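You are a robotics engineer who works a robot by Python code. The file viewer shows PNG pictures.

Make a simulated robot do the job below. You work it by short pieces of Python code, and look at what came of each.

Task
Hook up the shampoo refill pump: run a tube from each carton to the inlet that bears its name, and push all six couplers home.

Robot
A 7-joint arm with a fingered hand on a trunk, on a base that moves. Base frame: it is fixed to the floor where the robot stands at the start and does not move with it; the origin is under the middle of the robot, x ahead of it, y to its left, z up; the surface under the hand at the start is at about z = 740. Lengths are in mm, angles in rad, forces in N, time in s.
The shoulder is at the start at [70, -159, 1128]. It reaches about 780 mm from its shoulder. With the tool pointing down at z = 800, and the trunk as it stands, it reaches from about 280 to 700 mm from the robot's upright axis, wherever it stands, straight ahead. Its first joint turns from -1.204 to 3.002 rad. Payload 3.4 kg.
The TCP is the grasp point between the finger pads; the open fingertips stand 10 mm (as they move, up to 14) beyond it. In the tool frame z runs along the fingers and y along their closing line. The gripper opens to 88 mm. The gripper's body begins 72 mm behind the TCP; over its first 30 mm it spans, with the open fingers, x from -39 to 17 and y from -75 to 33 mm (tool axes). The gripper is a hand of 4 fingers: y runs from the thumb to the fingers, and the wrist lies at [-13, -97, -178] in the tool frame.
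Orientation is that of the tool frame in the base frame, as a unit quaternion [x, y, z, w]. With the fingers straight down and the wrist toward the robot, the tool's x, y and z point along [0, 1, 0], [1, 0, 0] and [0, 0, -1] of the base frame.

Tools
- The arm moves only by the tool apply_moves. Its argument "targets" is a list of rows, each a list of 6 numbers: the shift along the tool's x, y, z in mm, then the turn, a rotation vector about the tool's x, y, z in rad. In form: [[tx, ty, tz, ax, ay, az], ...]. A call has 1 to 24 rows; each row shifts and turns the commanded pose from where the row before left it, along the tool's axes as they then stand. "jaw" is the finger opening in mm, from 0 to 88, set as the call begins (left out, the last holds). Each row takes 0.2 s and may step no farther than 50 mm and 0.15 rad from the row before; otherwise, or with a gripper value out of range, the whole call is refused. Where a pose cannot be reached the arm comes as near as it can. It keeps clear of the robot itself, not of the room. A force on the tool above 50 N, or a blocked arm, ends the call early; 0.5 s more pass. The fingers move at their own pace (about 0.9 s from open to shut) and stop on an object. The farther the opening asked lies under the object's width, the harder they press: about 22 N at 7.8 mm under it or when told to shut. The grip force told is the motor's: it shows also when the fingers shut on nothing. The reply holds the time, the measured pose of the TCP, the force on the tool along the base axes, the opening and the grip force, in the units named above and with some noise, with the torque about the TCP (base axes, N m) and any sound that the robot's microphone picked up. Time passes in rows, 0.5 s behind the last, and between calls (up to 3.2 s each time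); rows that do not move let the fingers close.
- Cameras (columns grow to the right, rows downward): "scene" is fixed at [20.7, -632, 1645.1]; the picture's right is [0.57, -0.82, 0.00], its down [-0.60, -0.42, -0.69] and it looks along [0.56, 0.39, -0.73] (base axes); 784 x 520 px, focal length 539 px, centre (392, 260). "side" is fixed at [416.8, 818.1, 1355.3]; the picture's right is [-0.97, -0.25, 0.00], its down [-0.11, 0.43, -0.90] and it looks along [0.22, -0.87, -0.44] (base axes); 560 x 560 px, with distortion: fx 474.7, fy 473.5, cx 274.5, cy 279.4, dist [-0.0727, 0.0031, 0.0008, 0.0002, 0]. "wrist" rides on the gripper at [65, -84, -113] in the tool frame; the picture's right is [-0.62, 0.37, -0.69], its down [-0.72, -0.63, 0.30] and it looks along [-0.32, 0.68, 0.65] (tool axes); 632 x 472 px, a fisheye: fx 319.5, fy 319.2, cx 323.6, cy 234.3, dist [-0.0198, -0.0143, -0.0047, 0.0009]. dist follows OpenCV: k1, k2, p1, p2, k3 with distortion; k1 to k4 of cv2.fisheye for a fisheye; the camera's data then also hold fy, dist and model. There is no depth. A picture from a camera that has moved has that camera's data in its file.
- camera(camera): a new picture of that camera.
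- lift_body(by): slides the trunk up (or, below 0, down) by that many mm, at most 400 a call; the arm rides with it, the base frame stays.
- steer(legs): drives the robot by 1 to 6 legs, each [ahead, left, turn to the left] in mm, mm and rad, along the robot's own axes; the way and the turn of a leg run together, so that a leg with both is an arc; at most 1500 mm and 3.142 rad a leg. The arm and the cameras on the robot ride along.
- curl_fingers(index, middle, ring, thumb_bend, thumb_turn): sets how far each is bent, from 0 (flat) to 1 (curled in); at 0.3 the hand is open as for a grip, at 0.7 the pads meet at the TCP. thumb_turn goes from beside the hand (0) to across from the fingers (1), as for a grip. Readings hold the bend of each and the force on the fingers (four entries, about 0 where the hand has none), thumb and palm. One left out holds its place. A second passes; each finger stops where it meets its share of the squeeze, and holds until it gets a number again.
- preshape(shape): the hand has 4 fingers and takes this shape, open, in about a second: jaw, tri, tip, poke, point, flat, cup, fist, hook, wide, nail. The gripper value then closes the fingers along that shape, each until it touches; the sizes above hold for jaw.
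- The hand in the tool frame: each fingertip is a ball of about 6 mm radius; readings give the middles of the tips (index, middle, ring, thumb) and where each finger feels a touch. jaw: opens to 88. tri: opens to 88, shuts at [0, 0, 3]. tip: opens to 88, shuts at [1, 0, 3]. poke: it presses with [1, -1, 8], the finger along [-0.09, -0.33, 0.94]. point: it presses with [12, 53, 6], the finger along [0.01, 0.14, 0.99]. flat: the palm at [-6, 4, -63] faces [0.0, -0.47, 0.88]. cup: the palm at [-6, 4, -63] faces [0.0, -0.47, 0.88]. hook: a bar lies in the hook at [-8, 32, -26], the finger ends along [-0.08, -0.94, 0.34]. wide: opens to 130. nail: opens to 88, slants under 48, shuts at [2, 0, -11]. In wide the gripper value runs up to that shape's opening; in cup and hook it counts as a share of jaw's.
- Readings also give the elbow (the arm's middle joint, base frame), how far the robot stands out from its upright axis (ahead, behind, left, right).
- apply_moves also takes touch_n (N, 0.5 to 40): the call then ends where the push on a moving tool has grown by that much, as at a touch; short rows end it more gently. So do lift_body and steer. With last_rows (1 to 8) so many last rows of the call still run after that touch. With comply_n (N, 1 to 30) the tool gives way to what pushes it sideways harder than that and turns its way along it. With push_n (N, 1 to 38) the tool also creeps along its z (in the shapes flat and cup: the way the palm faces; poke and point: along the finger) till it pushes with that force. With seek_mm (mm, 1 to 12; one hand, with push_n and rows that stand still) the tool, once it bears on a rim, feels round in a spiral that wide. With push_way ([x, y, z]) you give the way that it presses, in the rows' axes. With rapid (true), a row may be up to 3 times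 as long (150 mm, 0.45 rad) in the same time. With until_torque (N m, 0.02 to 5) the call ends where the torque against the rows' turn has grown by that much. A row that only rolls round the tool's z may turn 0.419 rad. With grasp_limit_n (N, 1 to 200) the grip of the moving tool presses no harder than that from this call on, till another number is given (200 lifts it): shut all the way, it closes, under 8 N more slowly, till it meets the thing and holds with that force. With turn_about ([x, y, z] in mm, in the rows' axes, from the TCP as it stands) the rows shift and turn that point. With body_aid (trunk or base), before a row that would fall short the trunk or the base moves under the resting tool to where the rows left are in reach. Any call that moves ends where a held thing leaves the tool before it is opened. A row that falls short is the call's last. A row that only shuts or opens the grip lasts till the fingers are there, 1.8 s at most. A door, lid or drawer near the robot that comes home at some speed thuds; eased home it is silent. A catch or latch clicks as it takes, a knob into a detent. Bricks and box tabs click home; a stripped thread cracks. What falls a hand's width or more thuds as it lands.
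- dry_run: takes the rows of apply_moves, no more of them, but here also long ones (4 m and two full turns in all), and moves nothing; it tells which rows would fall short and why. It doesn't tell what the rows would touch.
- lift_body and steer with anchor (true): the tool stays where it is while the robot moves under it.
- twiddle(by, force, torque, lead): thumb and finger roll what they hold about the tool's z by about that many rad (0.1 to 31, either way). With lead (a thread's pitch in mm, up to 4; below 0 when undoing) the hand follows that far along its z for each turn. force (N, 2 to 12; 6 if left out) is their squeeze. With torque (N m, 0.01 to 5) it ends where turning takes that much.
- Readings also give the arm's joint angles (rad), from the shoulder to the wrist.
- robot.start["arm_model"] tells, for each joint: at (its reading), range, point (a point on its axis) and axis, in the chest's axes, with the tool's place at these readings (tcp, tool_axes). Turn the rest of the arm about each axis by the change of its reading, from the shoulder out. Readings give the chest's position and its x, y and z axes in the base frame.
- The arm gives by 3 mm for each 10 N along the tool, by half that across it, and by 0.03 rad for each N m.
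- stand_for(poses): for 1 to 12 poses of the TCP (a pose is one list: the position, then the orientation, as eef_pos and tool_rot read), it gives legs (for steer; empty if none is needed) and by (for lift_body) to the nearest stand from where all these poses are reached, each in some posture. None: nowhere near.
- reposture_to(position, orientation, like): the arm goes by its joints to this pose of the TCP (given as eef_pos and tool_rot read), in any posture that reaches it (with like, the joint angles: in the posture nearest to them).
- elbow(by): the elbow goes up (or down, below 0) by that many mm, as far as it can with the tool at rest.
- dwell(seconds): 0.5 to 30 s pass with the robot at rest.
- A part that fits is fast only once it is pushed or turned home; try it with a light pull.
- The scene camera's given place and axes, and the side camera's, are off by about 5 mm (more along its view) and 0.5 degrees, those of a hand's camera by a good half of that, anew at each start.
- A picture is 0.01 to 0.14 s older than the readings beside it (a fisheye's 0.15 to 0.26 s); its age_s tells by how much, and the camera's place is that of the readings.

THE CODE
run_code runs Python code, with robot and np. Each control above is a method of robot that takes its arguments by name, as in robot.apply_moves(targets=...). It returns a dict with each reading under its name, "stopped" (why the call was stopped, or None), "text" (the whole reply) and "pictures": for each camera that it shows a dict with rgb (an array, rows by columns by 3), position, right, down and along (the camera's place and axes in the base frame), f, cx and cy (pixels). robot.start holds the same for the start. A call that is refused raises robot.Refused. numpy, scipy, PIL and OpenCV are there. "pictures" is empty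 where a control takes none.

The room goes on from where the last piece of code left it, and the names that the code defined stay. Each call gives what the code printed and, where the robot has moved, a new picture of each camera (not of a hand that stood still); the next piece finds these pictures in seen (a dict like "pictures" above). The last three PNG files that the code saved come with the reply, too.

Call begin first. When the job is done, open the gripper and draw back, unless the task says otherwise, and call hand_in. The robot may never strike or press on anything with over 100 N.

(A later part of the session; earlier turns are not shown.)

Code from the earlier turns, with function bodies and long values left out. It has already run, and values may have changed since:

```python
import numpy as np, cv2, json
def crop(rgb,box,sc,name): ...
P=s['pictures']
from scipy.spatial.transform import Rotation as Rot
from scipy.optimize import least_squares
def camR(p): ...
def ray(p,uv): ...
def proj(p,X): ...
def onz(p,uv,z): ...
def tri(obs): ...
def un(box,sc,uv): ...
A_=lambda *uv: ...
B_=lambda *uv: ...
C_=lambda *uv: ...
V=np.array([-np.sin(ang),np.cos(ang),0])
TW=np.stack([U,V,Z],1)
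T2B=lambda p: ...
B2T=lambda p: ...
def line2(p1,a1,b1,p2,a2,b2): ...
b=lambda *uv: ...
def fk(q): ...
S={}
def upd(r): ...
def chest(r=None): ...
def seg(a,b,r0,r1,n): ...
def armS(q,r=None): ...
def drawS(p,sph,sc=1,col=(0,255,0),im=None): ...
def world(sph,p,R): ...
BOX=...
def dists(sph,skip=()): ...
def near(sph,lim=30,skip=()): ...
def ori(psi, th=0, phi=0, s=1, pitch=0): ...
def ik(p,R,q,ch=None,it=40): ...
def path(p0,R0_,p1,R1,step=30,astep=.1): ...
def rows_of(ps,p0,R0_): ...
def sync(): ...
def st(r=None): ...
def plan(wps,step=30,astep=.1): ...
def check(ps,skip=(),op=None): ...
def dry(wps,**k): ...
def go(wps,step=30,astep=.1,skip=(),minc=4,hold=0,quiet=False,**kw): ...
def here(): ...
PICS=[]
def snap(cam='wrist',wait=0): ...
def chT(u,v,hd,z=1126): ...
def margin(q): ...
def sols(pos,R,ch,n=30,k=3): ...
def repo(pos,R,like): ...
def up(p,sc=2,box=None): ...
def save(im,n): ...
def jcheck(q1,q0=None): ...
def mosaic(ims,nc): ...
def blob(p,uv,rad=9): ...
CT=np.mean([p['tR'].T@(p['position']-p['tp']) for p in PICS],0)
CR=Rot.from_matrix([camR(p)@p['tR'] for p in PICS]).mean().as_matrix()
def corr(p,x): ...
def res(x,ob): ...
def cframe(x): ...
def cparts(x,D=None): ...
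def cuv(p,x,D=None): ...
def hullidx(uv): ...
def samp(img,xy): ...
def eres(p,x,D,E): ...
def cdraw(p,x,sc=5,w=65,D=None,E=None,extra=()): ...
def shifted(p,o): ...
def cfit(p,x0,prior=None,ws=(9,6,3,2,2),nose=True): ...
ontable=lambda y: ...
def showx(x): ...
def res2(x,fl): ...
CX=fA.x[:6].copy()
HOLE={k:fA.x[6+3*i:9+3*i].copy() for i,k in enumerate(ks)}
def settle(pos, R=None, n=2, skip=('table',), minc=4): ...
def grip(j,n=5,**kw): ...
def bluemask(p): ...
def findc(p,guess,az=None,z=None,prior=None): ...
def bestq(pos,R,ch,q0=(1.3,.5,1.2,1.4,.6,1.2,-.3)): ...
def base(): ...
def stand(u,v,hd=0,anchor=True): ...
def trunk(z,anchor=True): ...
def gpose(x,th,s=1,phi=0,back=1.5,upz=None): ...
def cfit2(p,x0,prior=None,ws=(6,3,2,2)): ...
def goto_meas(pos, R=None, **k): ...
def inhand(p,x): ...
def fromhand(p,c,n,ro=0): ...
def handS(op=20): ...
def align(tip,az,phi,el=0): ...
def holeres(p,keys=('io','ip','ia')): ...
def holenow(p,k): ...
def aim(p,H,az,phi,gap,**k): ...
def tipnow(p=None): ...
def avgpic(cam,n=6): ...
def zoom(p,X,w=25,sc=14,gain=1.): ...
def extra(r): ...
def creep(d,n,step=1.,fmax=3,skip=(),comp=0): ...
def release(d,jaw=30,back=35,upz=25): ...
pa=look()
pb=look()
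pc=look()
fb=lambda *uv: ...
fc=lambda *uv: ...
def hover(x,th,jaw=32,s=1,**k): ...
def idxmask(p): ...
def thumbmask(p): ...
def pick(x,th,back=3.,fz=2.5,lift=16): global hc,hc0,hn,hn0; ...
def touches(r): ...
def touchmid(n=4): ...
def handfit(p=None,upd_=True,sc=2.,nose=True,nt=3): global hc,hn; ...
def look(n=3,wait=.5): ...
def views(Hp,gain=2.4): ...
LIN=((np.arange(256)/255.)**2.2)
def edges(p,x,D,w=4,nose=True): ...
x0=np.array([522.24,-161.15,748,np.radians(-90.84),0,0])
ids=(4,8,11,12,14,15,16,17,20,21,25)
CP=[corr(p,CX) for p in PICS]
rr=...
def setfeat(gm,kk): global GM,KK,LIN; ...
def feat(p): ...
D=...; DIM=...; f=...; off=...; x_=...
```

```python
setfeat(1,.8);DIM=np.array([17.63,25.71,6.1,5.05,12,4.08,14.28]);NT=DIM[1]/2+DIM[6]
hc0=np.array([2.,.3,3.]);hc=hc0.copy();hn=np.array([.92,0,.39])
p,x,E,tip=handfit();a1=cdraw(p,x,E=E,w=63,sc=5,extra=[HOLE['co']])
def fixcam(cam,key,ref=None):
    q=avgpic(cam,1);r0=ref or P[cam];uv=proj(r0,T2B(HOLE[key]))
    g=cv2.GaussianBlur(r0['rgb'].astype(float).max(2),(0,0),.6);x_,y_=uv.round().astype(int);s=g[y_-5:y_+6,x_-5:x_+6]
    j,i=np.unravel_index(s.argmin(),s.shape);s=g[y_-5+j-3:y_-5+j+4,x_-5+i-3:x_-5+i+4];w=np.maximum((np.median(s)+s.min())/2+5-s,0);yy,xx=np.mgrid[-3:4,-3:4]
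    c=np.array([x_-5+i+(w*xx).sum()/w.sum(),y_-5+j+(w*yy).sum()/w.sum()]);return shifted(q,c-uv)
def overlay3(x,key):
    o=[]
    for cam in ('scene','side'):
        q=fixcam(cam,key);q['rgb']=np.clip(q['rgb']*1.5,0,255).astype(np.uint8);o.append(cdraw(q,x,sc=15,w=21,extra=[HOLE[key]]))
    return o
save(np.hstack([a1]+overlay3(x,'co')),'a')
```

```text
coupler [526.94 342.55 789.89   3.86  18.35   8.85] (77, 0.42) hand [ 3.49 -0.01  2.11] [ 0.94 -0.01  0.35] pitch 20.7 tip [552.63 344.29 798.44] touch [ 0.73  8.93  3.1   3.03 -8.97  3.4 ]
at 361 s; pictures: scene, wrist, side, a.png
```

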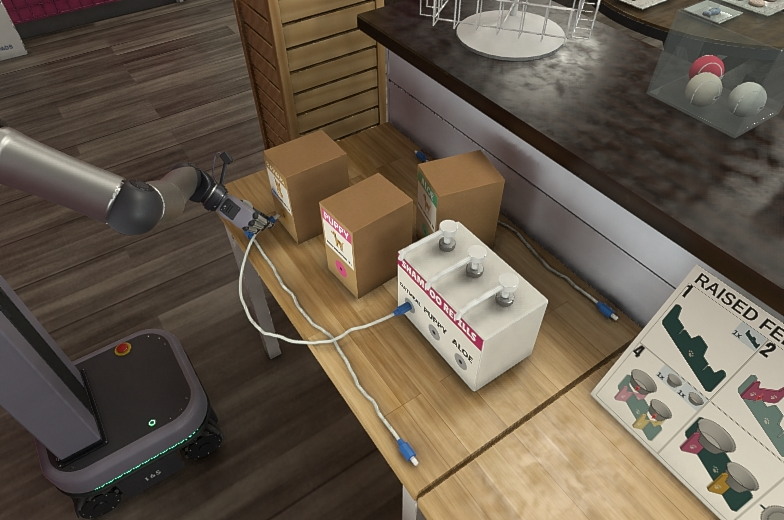

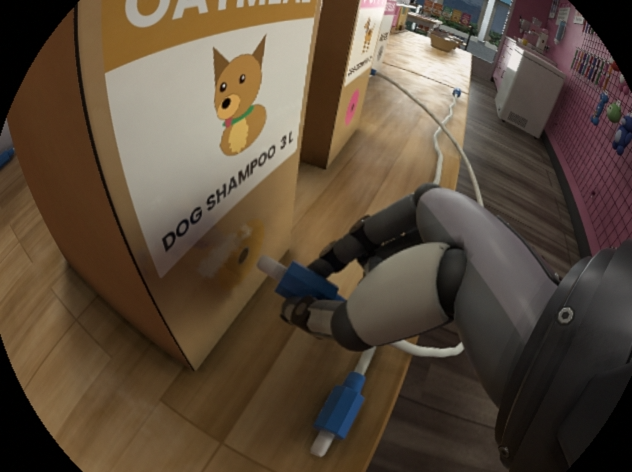

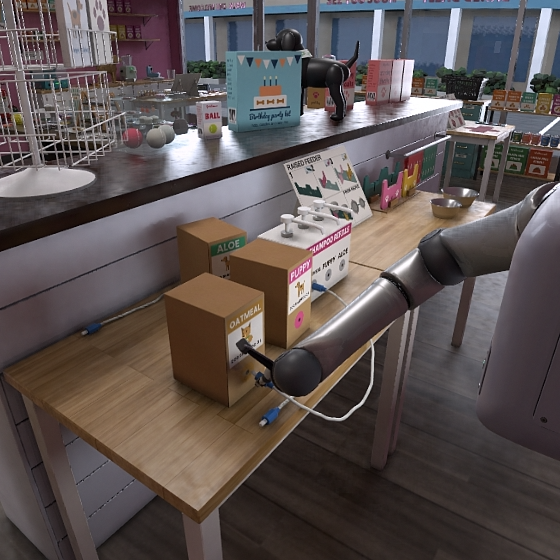

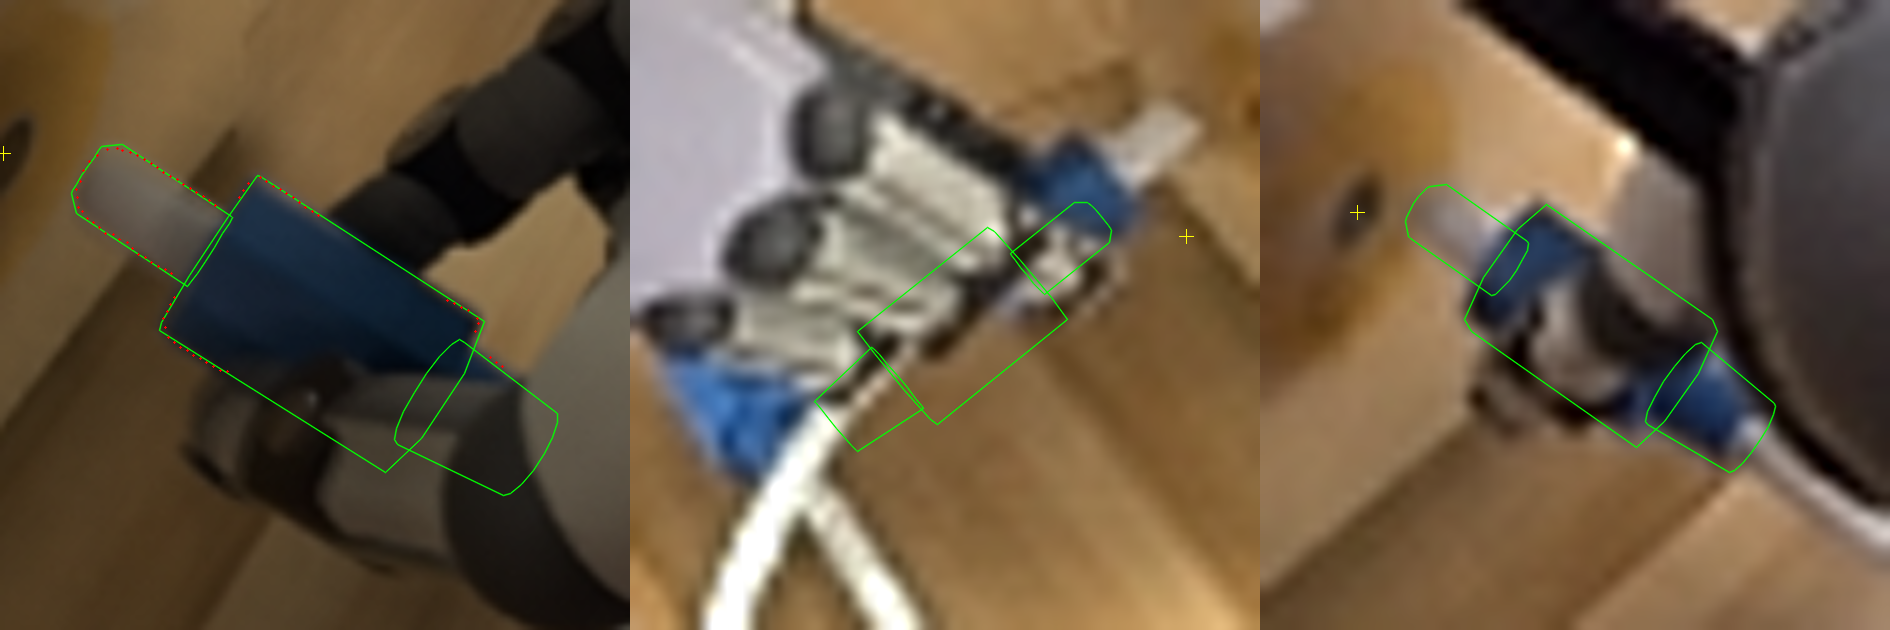

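```python
H=holenow(p,'co');print(H);H=HOLE['co'].copy()
pos,R=align(H+[16,0,0],0.3,-3);print(near(world(handS(10),T2B(pos),R)))
hc0=hc.copy()
aim(p,H,0.3,-3,14)
p,x,E,tip=handfit(nt=2);print('d',H-tip,holenow(p,'co'))
aim(p,H,0.3,-3,6)
p,x,E,tip=handfit(nt=2);print('d',H-tip)
a1=cdraw(p,x,E=E,w=63,sc=5,extra=[HOLE['co']]);save(np.hstack([a1]+overlay3(x,'co')[1:]),'a')
```

```text
[564.45 341.77 789.7 ]
{'oat': (7.8, 26)}
T [520.64 342.4  791.9 ] err [ 0.38  2.45 -0.11] aerr [ 0.15  0.17 -0.  ] F [ 0.72 -0.48  0.  ] op 11.9 g 9.7 q [ 1.01  0.57  1.49  1.51  0.49  1.68 -0.33] ['touch: [[0.4, 8.3, 2.7], -, -, [2.6, -8.6, 3.0]]']
coupler [523.96 341.01 789.71  -1.1   -0.24   2.41] (62, 0.24) hand [3.17 0.45 2.48] [0.93 0.02 0.36] pitch 20.8 tip [551.09 340.49 789.6 ] touch [ 0.95  9.15  2.6   2.1  -8.25  3.45]
hole not seen
d [13.81  1.01  0.5 ] [564.9 341.5 790.1]
T [528.53 340.79 791.2 ] err [ 0.48  0.63 -1.19] aerr [-0.02 -0.02 -0.03] F [1.29 0.27 0.5 ] op 11.9 g 9.5 q [ 1.02  0.57  1.49  1.49  0.48  1.65 -0.35] ['touch: [[1.0, 9.6, 3.0], -, -, [1.4, -9.2, 2.6]]']
coupler [531.64 341.44 789.87   0.7    1.42  15.04] (56, 0.26) hand [ 3.38 -0.32  1.92] [0.94 0.02 0.33] pitch 19.4 tip [558.76 341.77 790.54] touch [ 0.8   8.95  3.05  2.25 -9.6   2.7 ]
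d [ 6.14 -0.27 -0.44]
at 368 s; pictures: scene, wrist, side, a.png
```

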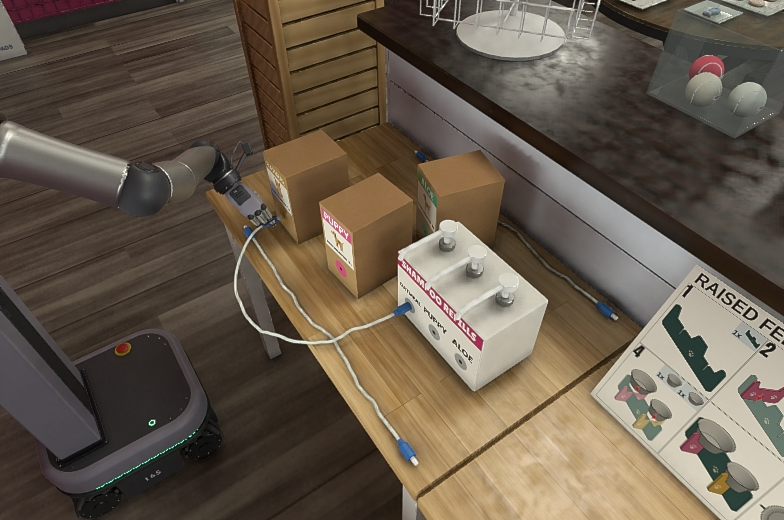

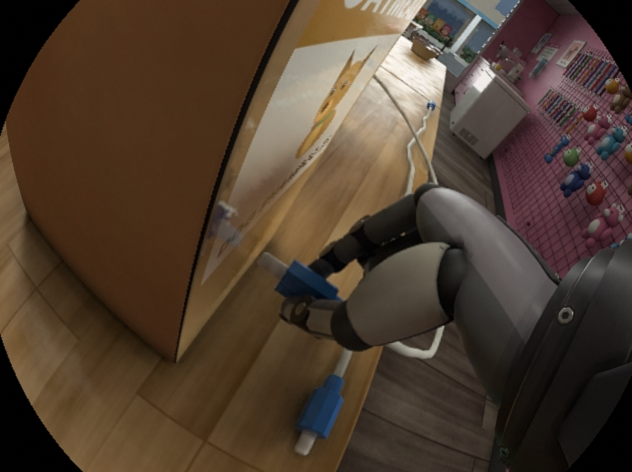

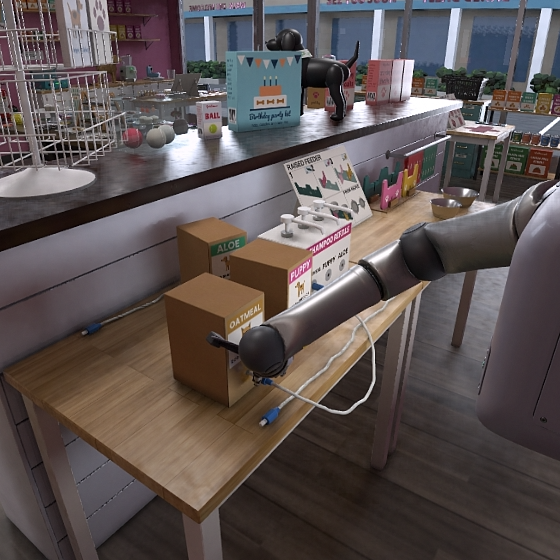

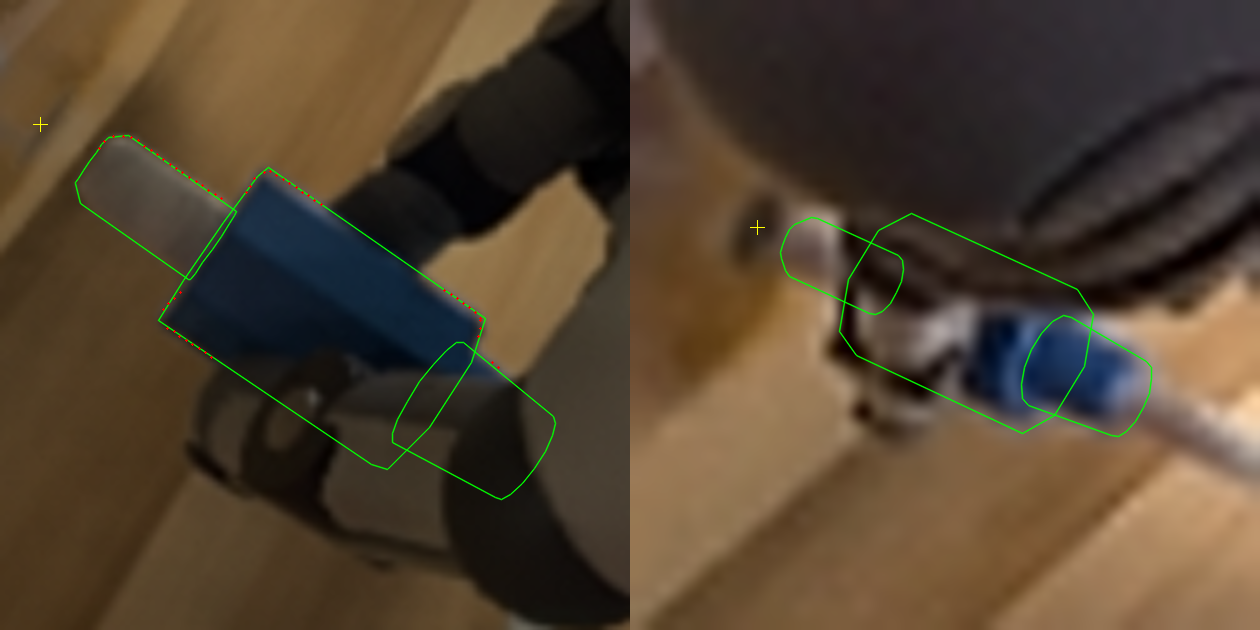

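```python
go([(here()+[5,0,-.4],None)],hold=1)
creep((1,0,0),9,1.2,4.5,comp=.1)
p=views(HOLE['co'])
```

```text
T [532.85 340.4  792.2 ] err [-0.2   0.23  0.21] aerr [-0.02 -0.02 -0.03] F [ 0.36 -0.4  -0.2 ] op 11.9 g 10.7 q [ 1.03  0.56  1.49  1.47  0.49  1.64 -0.36] ['touch: [[1.0, 9.6, 3.0], -, -, [1.9, -9.7, 3.2]]']
0 tip [565.33 339.62 789.76] F [-0.16 -0.38 -0.16] g 9.6 [0.5, 12.0, 2.8] [2.5, -13.6, 2.4] []
1 tip [566.33 340.64 790.66] F [-0.32 -0.03 -0.35] g 10.1 [0.5, 12.0, 2.8] [2.5, -13.6, 2.4] []
2 tip [567.81 340.67 790.46] F [ 0.42 -0.06 -0.18] g 9.8 [0.5, 12.0, 2.8] [2.5, -13.6, 2.4] []
3 tip [568.48 339.75 790.26] F [-0.73 -0.21 -0.64] g 10.1 [0.5, 12.0, 2.8] [2.5, -13.6, 2.4] []
4 tip [569.86 340.92 790.12] F [-1.7  -0.31 -0.64] g 10.5 [2.1, 11.5, 4.2] [1.5, -11.8, 3.8] []
5 tip [570.18 340.93 790.19] F [-2.3   0.32 -0.89] g 21.7 [1.1, 11.6, 3.3] [0.8, -12.0, 2.5] []
6 tip [571.46 341.21 791.09] F [-3.99  0.65 -0.77] g 21.7 [-1.1, 12.2, 3.3] [0.8, -12.0, 2.5] []
7 tip [571.67 341.49 790.  ] F [-5.41 -0.37 -0.51] g 22.2 [-1.1, 12.2, 3.3] [0.8, -12.0, 2.5] []
at 378 s; pictures: scene, wrist, side, a.png
```

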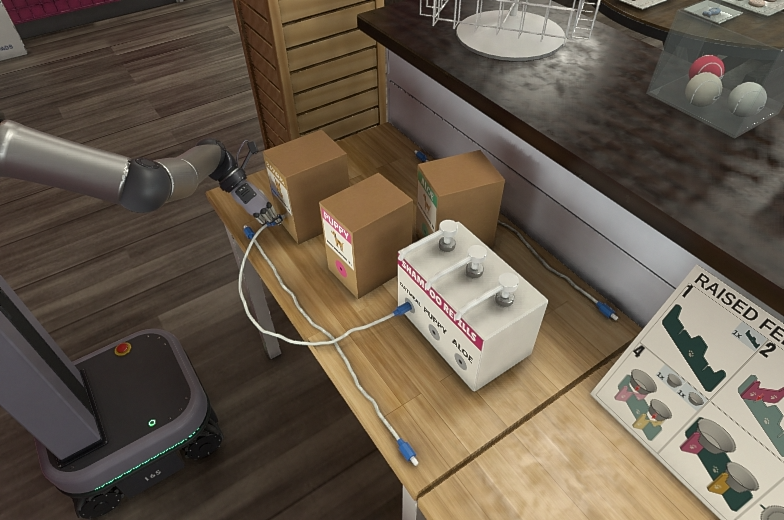

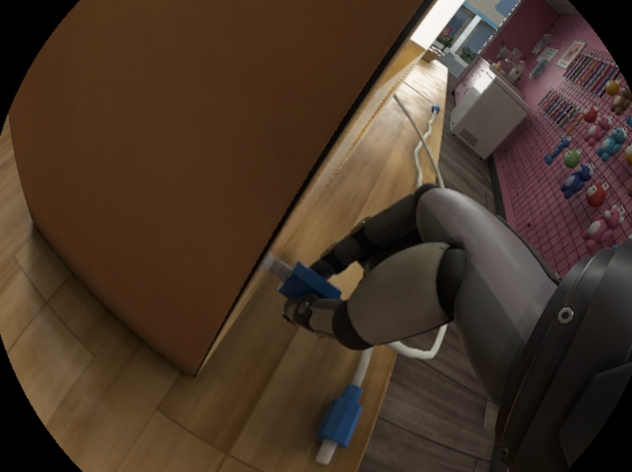

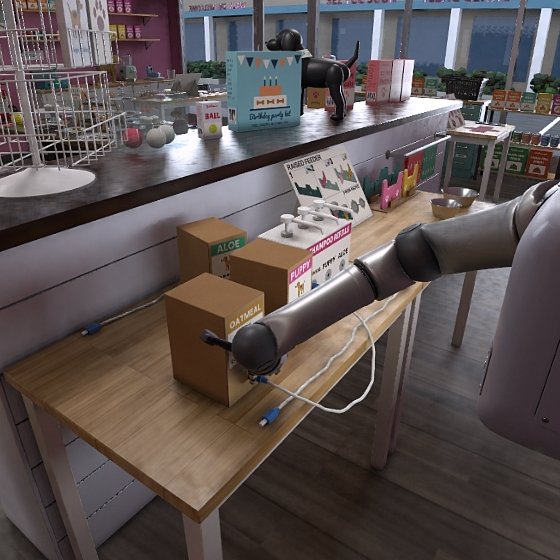

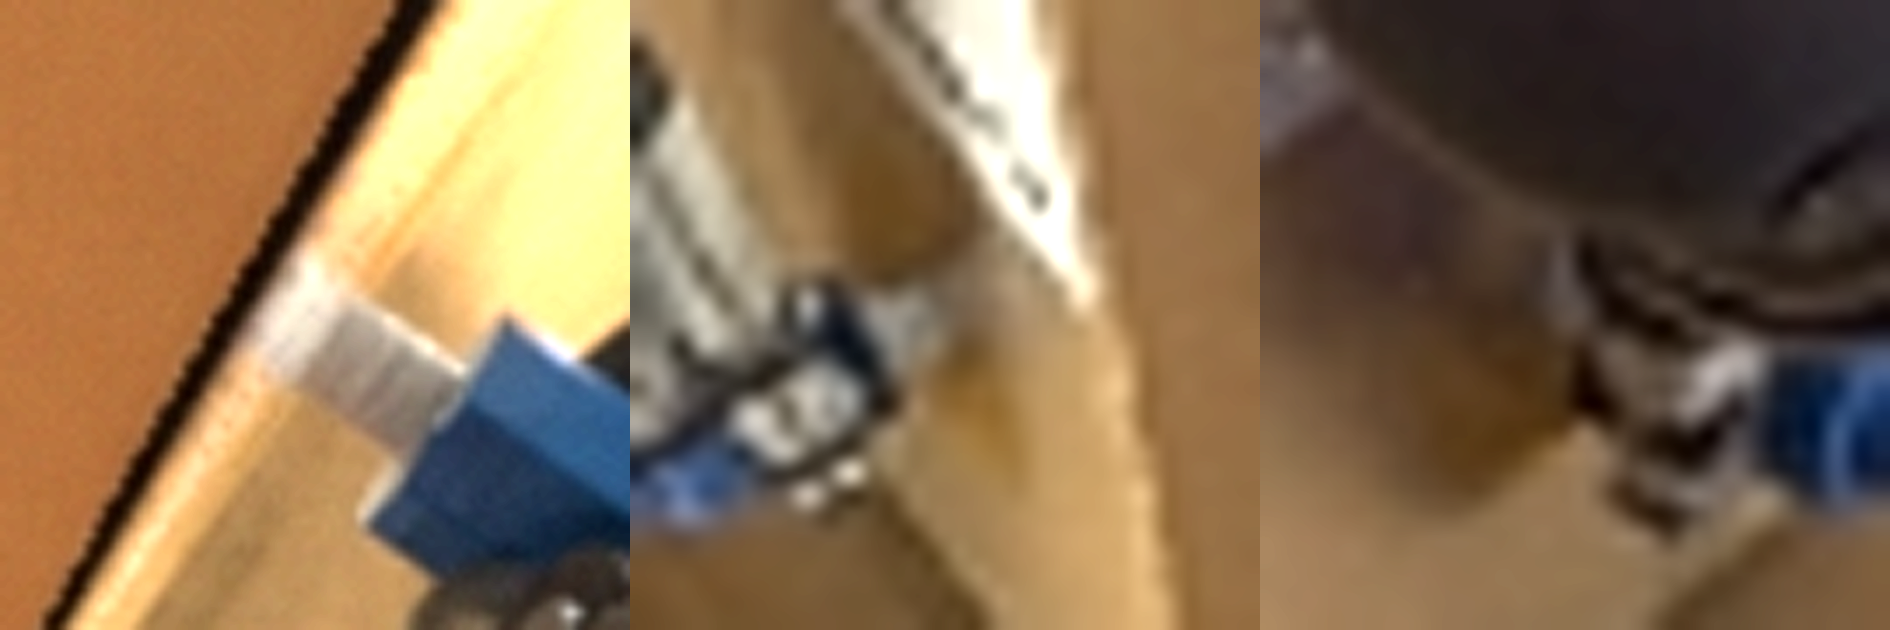

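```python
creep((1,0,0),18,1.0,18,comp=.15)
p=views(HOLE['co'],1.8)
```

```text
0 tip [575.04 341.85 790.24] F [-5.    0.36 -0.59] g 22.0 [-1.1, 12.2, 3.3] [1.3, -10.3, 3.5] []
1 tip [575.04 341.85 790.24] F [-5.37  0.3  -0.51] g 21.8 [-1.1, 12.2, 3.3] [1.3, -10.3, 3.5] []
2 tip [575.51 342.03 791.24] F [-6.25  0.66 -0.69] g 21.9 [-1.1, 12.2, 3.3] [1.3, -10.3, 3.5] []
3 tip [575.6  342.06 791.24] F [-6.65  0.69 -0.67] g 21.4 [-1.1, 12.2, 3.3] [1.3, -10.3, 3.5] []
4 tip [575.99 341.89 790.94] F [-7.5   1.01  0.25] g 22.4 [-1.1, 12.2, 3.3] [1.3, -10.3, 3.5] []
5 tip [576.47 340.36 790.94] F [-9.45  1.48  0.74] g 22.2 [-1.1, 12.2, 3.3] [-0.3, -11.8, 3.2] []
6 tip [576.78 340.5  791.27] F [-10.5    1.12  -0.7 ] g 22.1 [-1.1, 12.2, 3.3] [0.4, -10.8, 3.1] []
7 tip [576.21 341.14 790.47] F [-10.76   0.84  -0.21] g 22.1 [-1.1, 12.2, 3.3] [0.2, -11.1, 2.9] []
8 tip [576.41 340.23 790.04] F [-12.94   0.58   0.1 ] g 21.4 [-1.1, 12.2, 3.3] [0.2, -11.1, 2.9] []
9 tip [576.78 340.37 789.94] F [-13.64  -0.02   0.41] g 22.0 [-1.1, 12.2, 3.3] [0.2, -11.1, 2.9] []
10 tip [577.28 341.32 789.67] F [-15.04   0.59   0.6 ] g 21.8 [-1.1, 12.2, 3.3] [0.2, -11.1, 2.9] []
11 tip [581.6  341.84 791.03] F [-13.39  -0.18  -0.12] g 22.0 [-1.1, 12.2, 3.3] [0.2, -11.1, 2.9] ['heard: snap']
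at 389 s; pictures: scene, wrist, side, a.png
```

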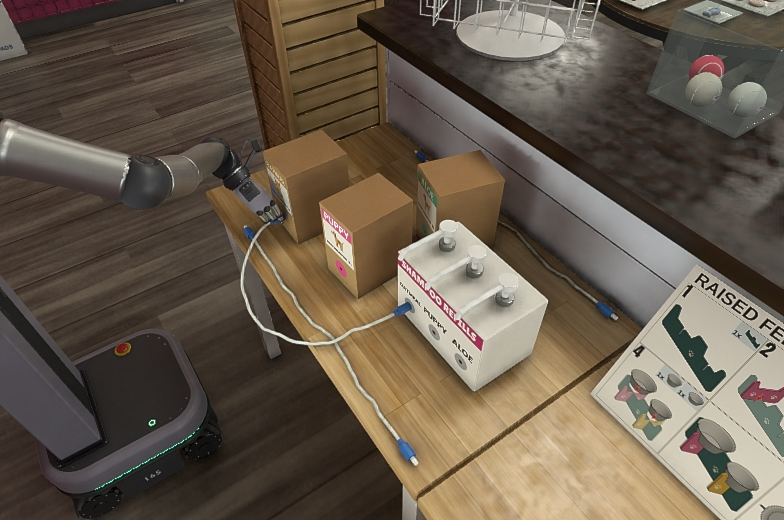

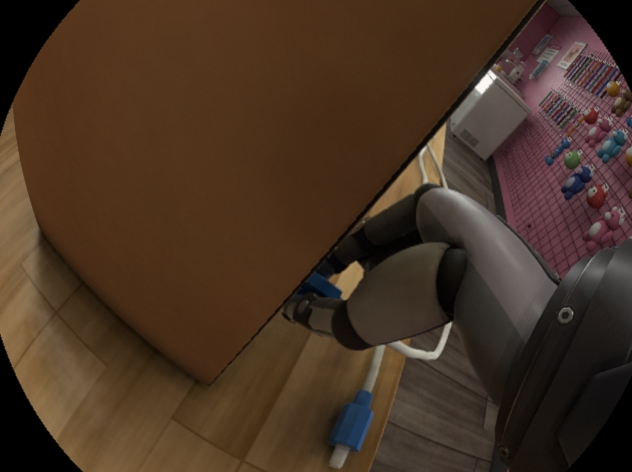

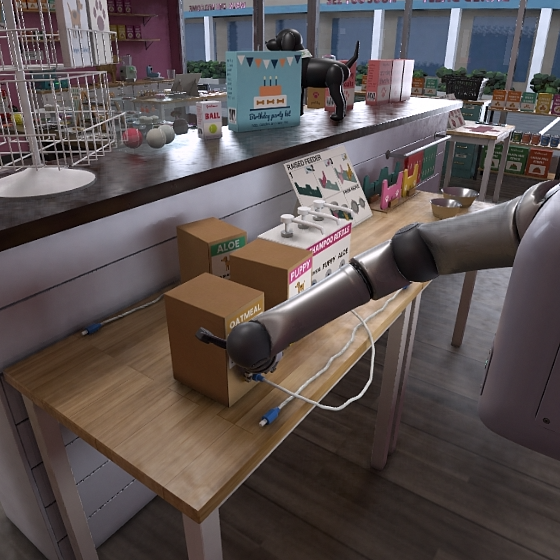

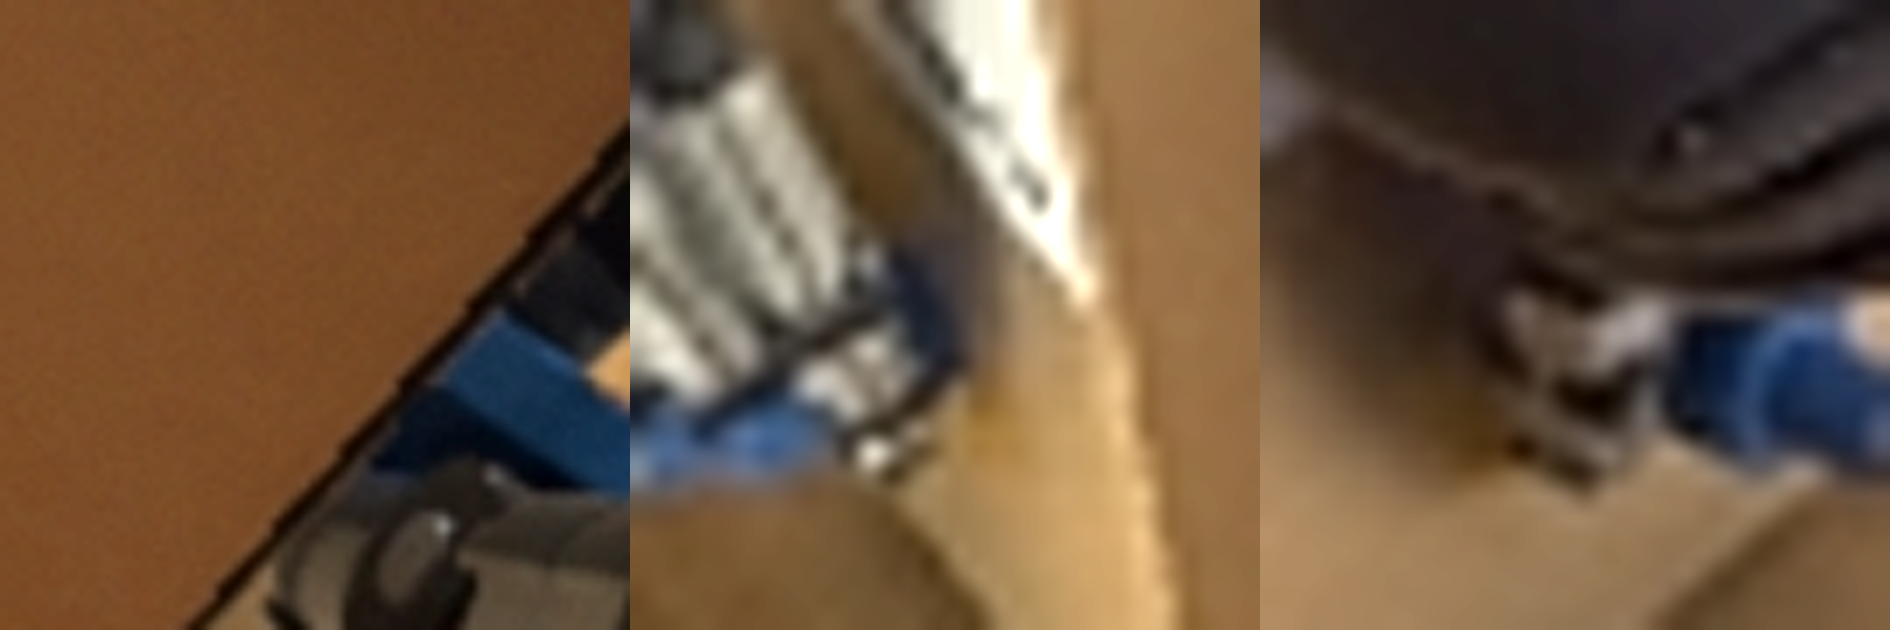

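```python
go([(here()+[-6,0,0],None)],hold=1,minc=-3,step=2)
creep((-1,0,0),8,1.2,2.5)
release((1,0,0),back=50,upz=35)
go([((490,340,850),ori(30,30))])
p=look(1);save(zoom(p,HOLE['co'],70,7,1.6),'a')
```

```text
T [547.94 342.93 789.6 ] err [-0.71  1.61 -1.83] aerr [-0.04 -0.13  0.2 ] F [-0.47 -0.18  0.1 ] op 9.8 g 21.7 q [ 1.04  0.52  1.48  1.39  0.5   1.61 -0.39] ['touch: [[1.1, 9.4, 3.3], -, -, [2.9, -7.9, 3.1]]']
0 tip [579.05 342.18 789.62] F [ 1.29 -0.81  1.98] g 22.2 [1.7, 12.0, 2.2] [4.0, -11.5, 2.6] []
1 tip [578.96 342.15 789.65] F [ 4.41 -0.06  1.06] g 22.1 [1.7, 12.0, 2.2] [2.6, -12.5, 3.3] []
T [548.07 341.16 789.8 ] err [ 0.33 -0.15 -1.63] aerr [ 0.07  0.12 -0.01] F [ 0.57 -0.03  0.15] op 31.4 g 0.0 q [ 1.02  0.52  1.51  1.39  0.48  1.61 -0.4 ] 
  tips [[-0.1, 21.3, 2.2], [-7.0, -3.1, -40.3], [-21.0, -5.5, -45.7], [0.2, -21.8, 2.7]] [0.1, 0.0, 0.1, 0.0, 0.0, 0.0]
T [498.07 341.85 825.4 ] err [ 0.32  0.53 -1.03] aerr [ 0.09  0.01 -0.01] F [-0.27  0.43 -0.1 ] op 31.4 g 0.1 q [ 1.04  0.67  1.5   1.72  0.5   1.78 -0.31] 
T [487.88 341.08 849.2 ] err [-2.12  1.08 -0.8 ] aerr [-0.09 -0.04  0.03] F [-0.06 -0.13  0.3 ] op 31.4 g 0.0 q [ 1.09  1.    1.37  2.06  0.2   1.36 -0.47]
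at 399 s; pictures: scene, wrist, side, a.png
```

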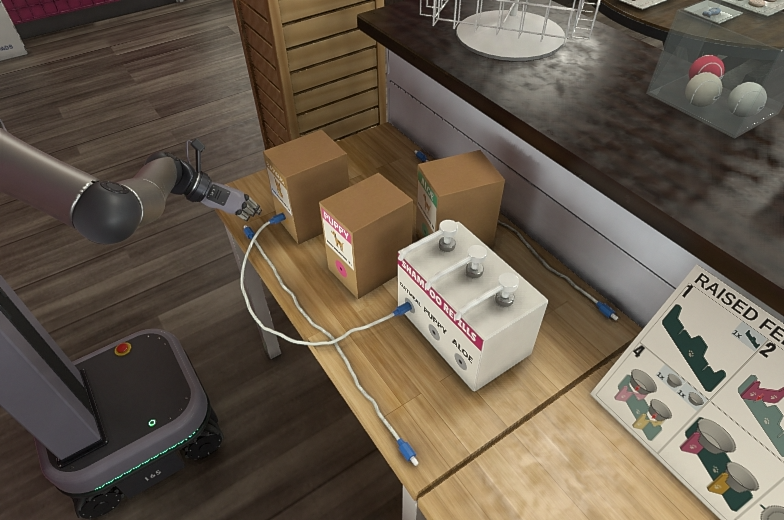

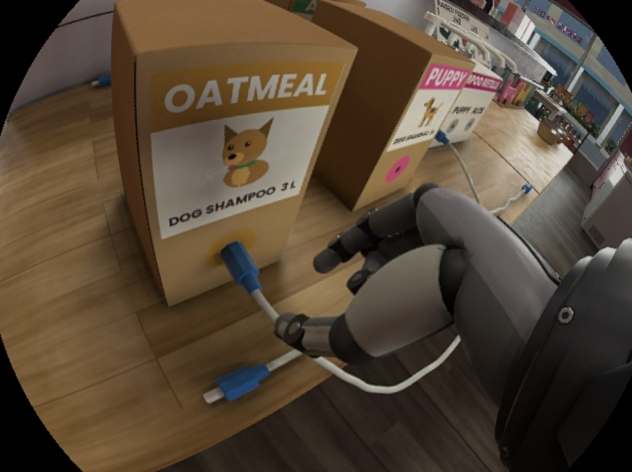

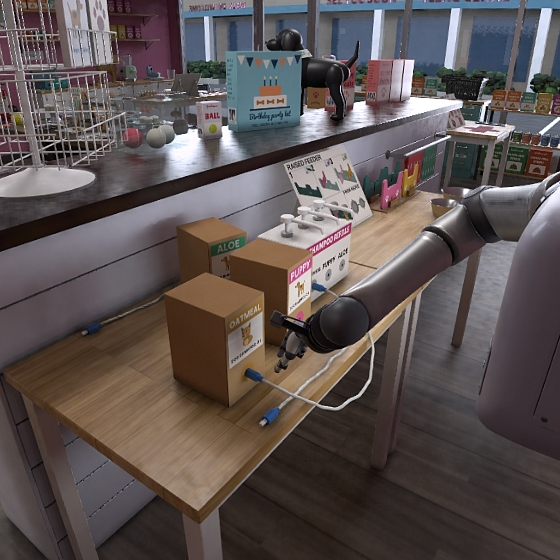

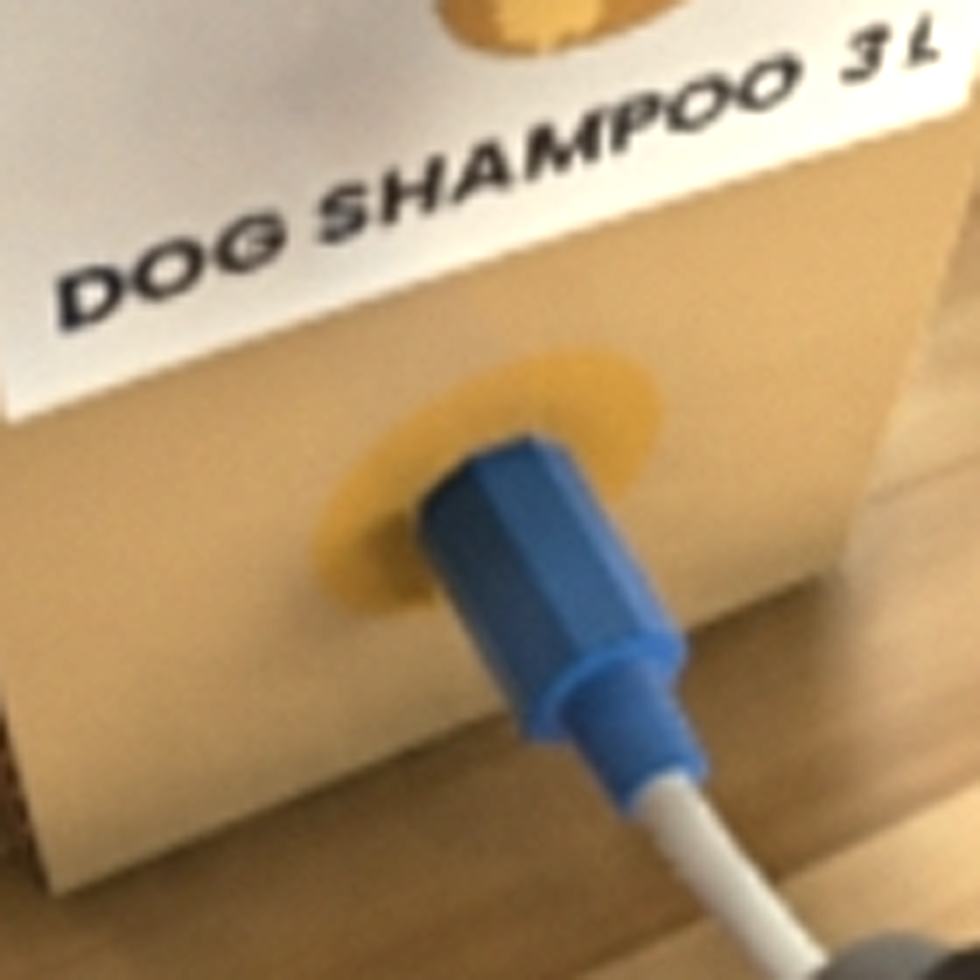

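```python
o_,d_=ray(seen['side'],(481,415));t=(631-o_@V)/(d_@V);print('trunk corner',B2T(o_+t*d_))
go([((490,340,1010),ori(80,10)),((560,330,1040),ori(90,0))])
stand(190,400,0,anchor=False)
SV=[]
for pos,R in [((740,230,1010),ori(90,0)),((820,300,980),ori(60,10)),((800,240,990),ori(20,20)),((770,130,1020),ori(60,20))]:
    if not go([(pos,R)]): break
    SV.append(look())
save(mosaic([up(a,1) for a in SV],2),'a')
```

```text
trunk corner [ 124.55  631.   1130.64]
T [ 560.08  330.1  1039.6 ] err [ 0.08  0.1  -0.4 ] aerr [ 0.09 -0.07  0.02] F [0.24 0.2  0.2 ] op 31.4 g 0.1 q [ 1.7   1.06  1.46  1.88  1.13  1.12 -2.22] 
T [ 737.91  216.23 1036.7 ] err [0. 0. 0.] aerr [0. 0. 0.] F [ 0.4  -0.49 -0.2 ] op 31.4 g 0.0 q [ 1.7   1.06  1.46  1.88  1.13  1.12 -2.22] 
base [185.53 404.55   0.35] 1203.1 [593.0, 249.0, 266.0, 458.0]
T [ 739.39  230.91 1012.8 ] err [-0.61  0.91  2.8 ] aerr [ 0.03 -0.16  0.18] F [ 0.08 -0.5   0.1 ] op 31.4 g 0.1 q [ 1.66  1.02  1.43  1.88  1.05  1.09 -2.13] 
T [817.23 300.28 982.2 ] err [-2.77  0.28  2.2 ] aerr [ 0.13 -0.16 -0.26] F [-0.29  0.21 -0.4 ] op 31.4 g 0.2 q [ 1.58  0.6   1.44  1.47  0.94  1.22 -1.52] 
T [798.91 241.22 994.2 ] err [-1.09  1.22  4.2 ] aerr [-0.14 -0.09 -0.28] F [0.37 0.14 0.3 ] op 31.4 g 0.0 q [ 1.59  0.65  1.43  1.56  0.87  1.57 -0.83] 
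T [ 767.01  131.44 1022.3 ] err [-2.99  1.44  2.3 ] aerr [ 0.05 -0.33  0.16] F [ 0.38  0.68 -0.2 ] op 31.4 g 0.1 q [ 1.69  1.21  1.38  1.76  1.07  0.93 -1.75]
at 418 s; pictures: scene, wrist, side, a.png
```

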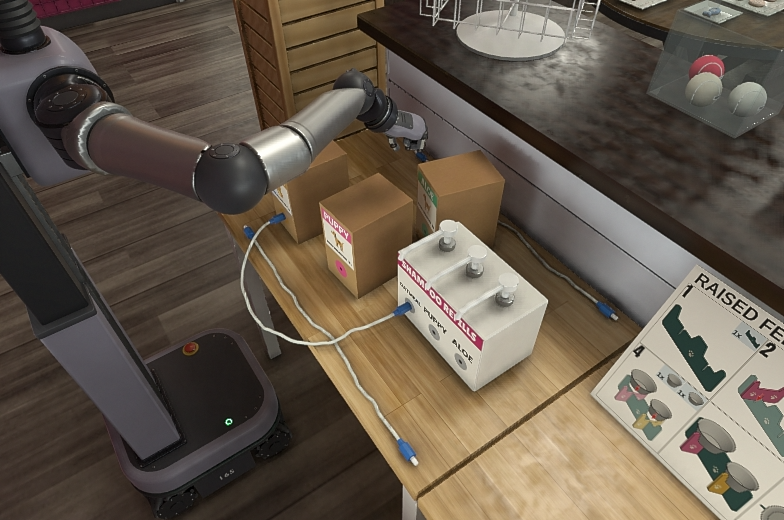

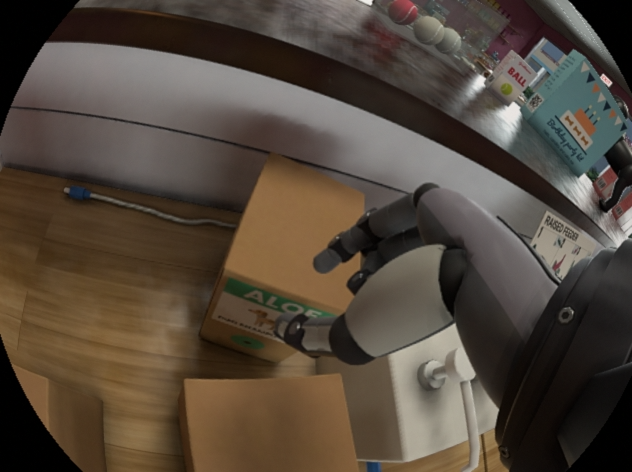

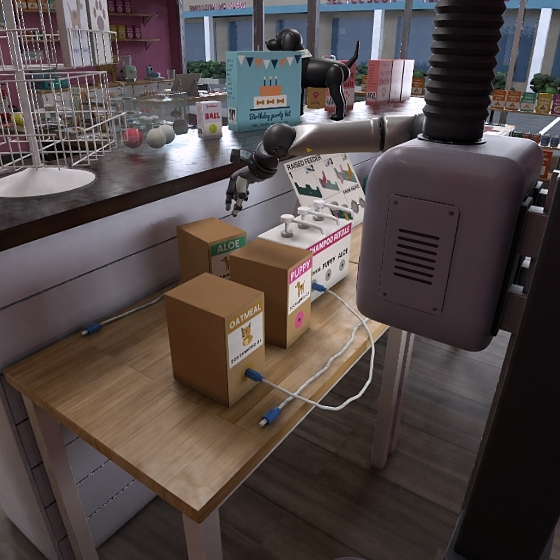

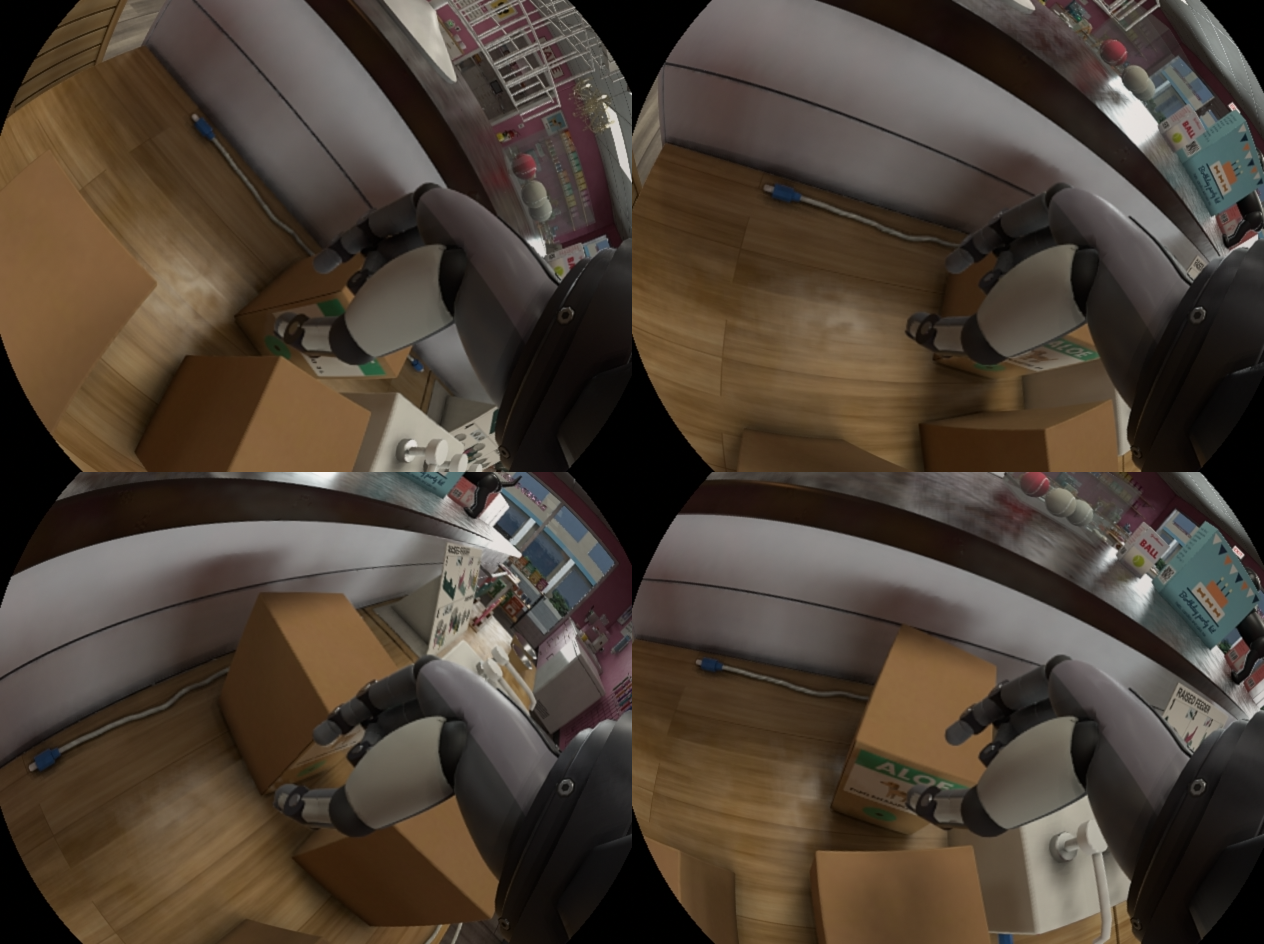

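```python
def bcorn(b):
    u,v,yw,hu,hv,z0,z1=b;a=np.radians(yw);e1=np.array([np.cos(a),np.sin(a),0]);e2=np.array([-np.sin(a),np.cos(a),0])
    return np.array([[u,v,0]+e1*hu*i+e2*hv*j+[0,0,z] for z in (z0,z1) for i,j in ((-1,1),(-1,-1),(1,-1),(1,1))])
BE=[(0,1),(1,2),(2,3),(3,0),(4,5),(5,6),(6,7),(7,4),(0,4),(1,5),(2,6),(3,7)]
def hidden(p,X,own=None):
    o=B2T(p['position']);ts=np.linspace(0,1,120)[:-2];L=np.linalg.norm(X-o);pts=o+(X-o)*np.r_[ts,1-3/L,1-1.5/L][:,None]
    for k in ('oat','puppy','aloe','pump','heads'):
        u,v,yw,hu,hv,z0,z1=own[1] if own and own[0]==k else BOX[k];a=np.radians(yw);d=pts-[u,v,(z0+z1)/2];m=-.05 if own and own[0]==k else 3
        if ((np.abs(d[:,0]*np.cos(a)+d[:,1]*np.sin(a))<hu+m)&(np.abs(-d[:,0]*np.sin(a)+d[:,1]*np.cos(a))<hv+m)&(np.abs(d[:,2])<(z1-z0)/2+m)).any(): return True
    if 'tp' in p:
        H=world(handS(max(20,-2*p['tips'][3][1]-12))[:-3],p['tp'],p['tR']);c=H[:,:3]@TW-o;dn=(X-o)/L;t=c@dn
        if ((t>0)&(np.linalg.norm(c-t[:,None]*dn,axis=1)<H[:,3]+4)).any(): return True
    return False
def bedges(p,k,b,w):
    C=bcorn(b);img=cv2.GaussianBlur(p['rgb'].astype(float),(0,0),.7);out=[];ts=np.arange(-w-1,w+1.01,.25);Hh,Ww=img.shape[:2]
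    for i,j in BE:
        for t in np.linspace(.08,.92,14):
            X=C[i]+(C[j]-C[i])*t;uv=proj(p,T2B(X))
            if not(8<uv[0]<Ww-8 and 8<uv[1]<Hh-8) or (p.get('model')=='fisheye' and np.hypot(uv[0]-323,uv[1]-234)>315) or hidden(p,X,(k,b)): continue
            d=proj(p,T2B(X+(C[j]-C[i])*.01))-uv;d/=np.linalg.norm(d);nn=np.array([-d[1],d[0]])
            c=sum(samp(img,uv+ts[:,None]*nn+s*d) for s in (-1,0,1))/3;g=np.linalg.norm(c[8:]-c[:-8],axis=1);m=g.argmax()
            if g[m]>9 and 0<m<len(g)-1: out.append((i,j,t,uv+ts[4:-4][m]*nn,nn))
    return out
def bfit(ps,k,b=None,free=(0,1,2),ws=(8,4,2.5)):
    b=np.array(BOX[k] if b is None else b,float);free=list(free)
    for w in ws:
        Es=[bedges(p,k,b,w) for p in ps]
        def r_(y):
            bb=b.copy();bb[free]=y;C=bcorn(bb);o=[]
            for p,E in zip(ps,Es):
                if E: o.append(((proj(p,np.array([C[i]+(C[j]-C[i])*t for i,j,t,_,_ in E])@TW.T)-[e[3] for e in E])*[e[4] for e in E]).sum(1))
            return np.concatenate(o)
        f=least_squares(r_,b[free],loss='cauchy',f_scale=.8);b[free]=f.x
    print(k,b,len(f.fun),round(np.median(np.abs(f.fun)),2));return list(b)
def bdraw(p,keys,sc=1,im=None,boxes=None):
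    im=up(p,sc).copy() if im is None else im
    for k in keys:
        b=(boxes or BOX)[k];C=bcorn(b)
        for i,j in BE:
            for t in np.linspace(0,1,25):
                X=C[i]+(C[j]-C[i])*t
                if not hidden(p,X,(k,b)): cv2.circle(im,tuple(int(round((a+.5)*sc-.5)) for a in proj(p,T2B(X))),1,(0,255,0),-1)
    return im
for k in ('oat','puppy','aloe'): BOX[k][5]=740;BOX[k][6]=940
BOX['pump'][5]=740
for k in ('aloe','puppy'): BOX[k]=bfit(SV,k,free=(0,1,2,3,4,6))
BOX['pump']=bfit(SV+[CP[i] for i in (2,3,5,6,7,11,20,21)],'pump',free=(0,1,3,4,6))
BOX['oat']=bfit(SV+[pa,pb,pc],'oat',free=(0,1,2,3,4,6))
save(mosaic([bdraw(a,('aloe','puppy','pump','oat')) for a in SV],2),'a')
xc,E=findc(SV[1],(995,385),90);xc0,E=findc(SV[0],(995,385),90)
for p_,uvs in ((SV[1],[(60,146),(200,188),(300,224)]),(SV[0],[(155,54),(230,145),(300,234)])):
    print([B2T(onz(p_,uv,740)) for uv in uvs])
```

```text
aloe [875.27  90.24 -14.94  74.17  56.68 740.   939.99] 206 0.54
puppy [664.44 126.92   3.82  72.76  56.58 740.   939.58] 149 0.3
Traceback (most recent call last):
  File "code70", line 48, in <module>
    BOX['pump']=bfit(SV+[CP[i] for i in (2,3,5,6,7,11,20,21)],'pump',free=(0,1,3,4,6))
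                ~~~~^^^^^^^^^^^^^^^^^^^^^^^^^^^^^^^^^^^^^^^^^^^^^^^^^^^^^^^^^^^^^^^^^^
  File "code70", line 28, in bfit
    Es=[bedges(p,k,b,w) for p in ps]
        ~~~~~~^^^^^^^^^
  File "code70", line 20, in bedges
    if not(8<uv[0]<Ww-8 and 8<uv[1]<Hh-8) or (p.get('model')=='fisheye' and np.hypot(uv[0]-323,uv[1]-234)>315) or hidden(p,X,(k,b)): continue
                                                                                                                  ~~~~~~^^^^^^^^^^^
  File "code70", line 12, in hidden
    H=world(handS(max(20,-2*p['tips'][3][1]-12))[:-3],p['tp'],p['tR']);c=H[:,:3]@TW-o;dn=(X-o)/L;t=c@dn
                            ~^^^^^^^^
KeyError: 'tips'
at 418 s; pictures: none, as the robot has not moved
```

```python
for q in CP:
    q.setdefault('tips',np.array([[6.7,14.8,3.1],[-6.7,16,3],[-20.8,-5.9,-47.5],[-.2,-15.8,2.4]]))
BOX['pump']=bfit(SV+[CP[i] for i in (2,3,5,6,7,11,20,21)],'pump',free=(0,1,3,4,6))
BOX['oat']=bfit(SV+[pa,pb,pc],'oat',free=(0,1,2,3,4,6))
save(mosaic([bdraw(a,('aloe','puppy','pump','oat')) for a in SV],2),'a')
xc,E=findc(SV[1],(995,385),90);xc0,E=findc(SV[0],(995,385),90)
for p_,uvs in ((SV[1],[(60,146),(200,188),(300,224)]),(SV[0],[(155,54),(230,145),(300,234)])):
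    print([B2T(onz(p_,uv,740)) for uv in uvs])
BOX0={k:list(v) for k,v in BOX.items()}
save(up(SV[1],4,(60,130,340,270)),'b')
```

```text
pump [ 725.89 -125.66    0.     72.64  124.3   740.    907.07] 441 0.69
oat [640.39 340.74  -0.2   74.49  56.54 740.   938.7 ] 236 0.29
coupler [1002.68  388.12  748.2    89.95   -0.04    2.23] (47, 0.17)
coupler [1002.91  389.99  748.19   89.59   -0.11    1.03] (31, 0.16)
[array([1038.76,  545.58,  740.  ]), array([1038.17,  320.81,  740.  ]), array([1028.19,  155.15,  740.  ])]
[array([1036.7 ,  565.64,  740.  ]), array([1028.99,  338.64,  740.  ]), array([1012.76,  146.52,  740.  ])]
at 418 s; pictures: a.png, b.png
```

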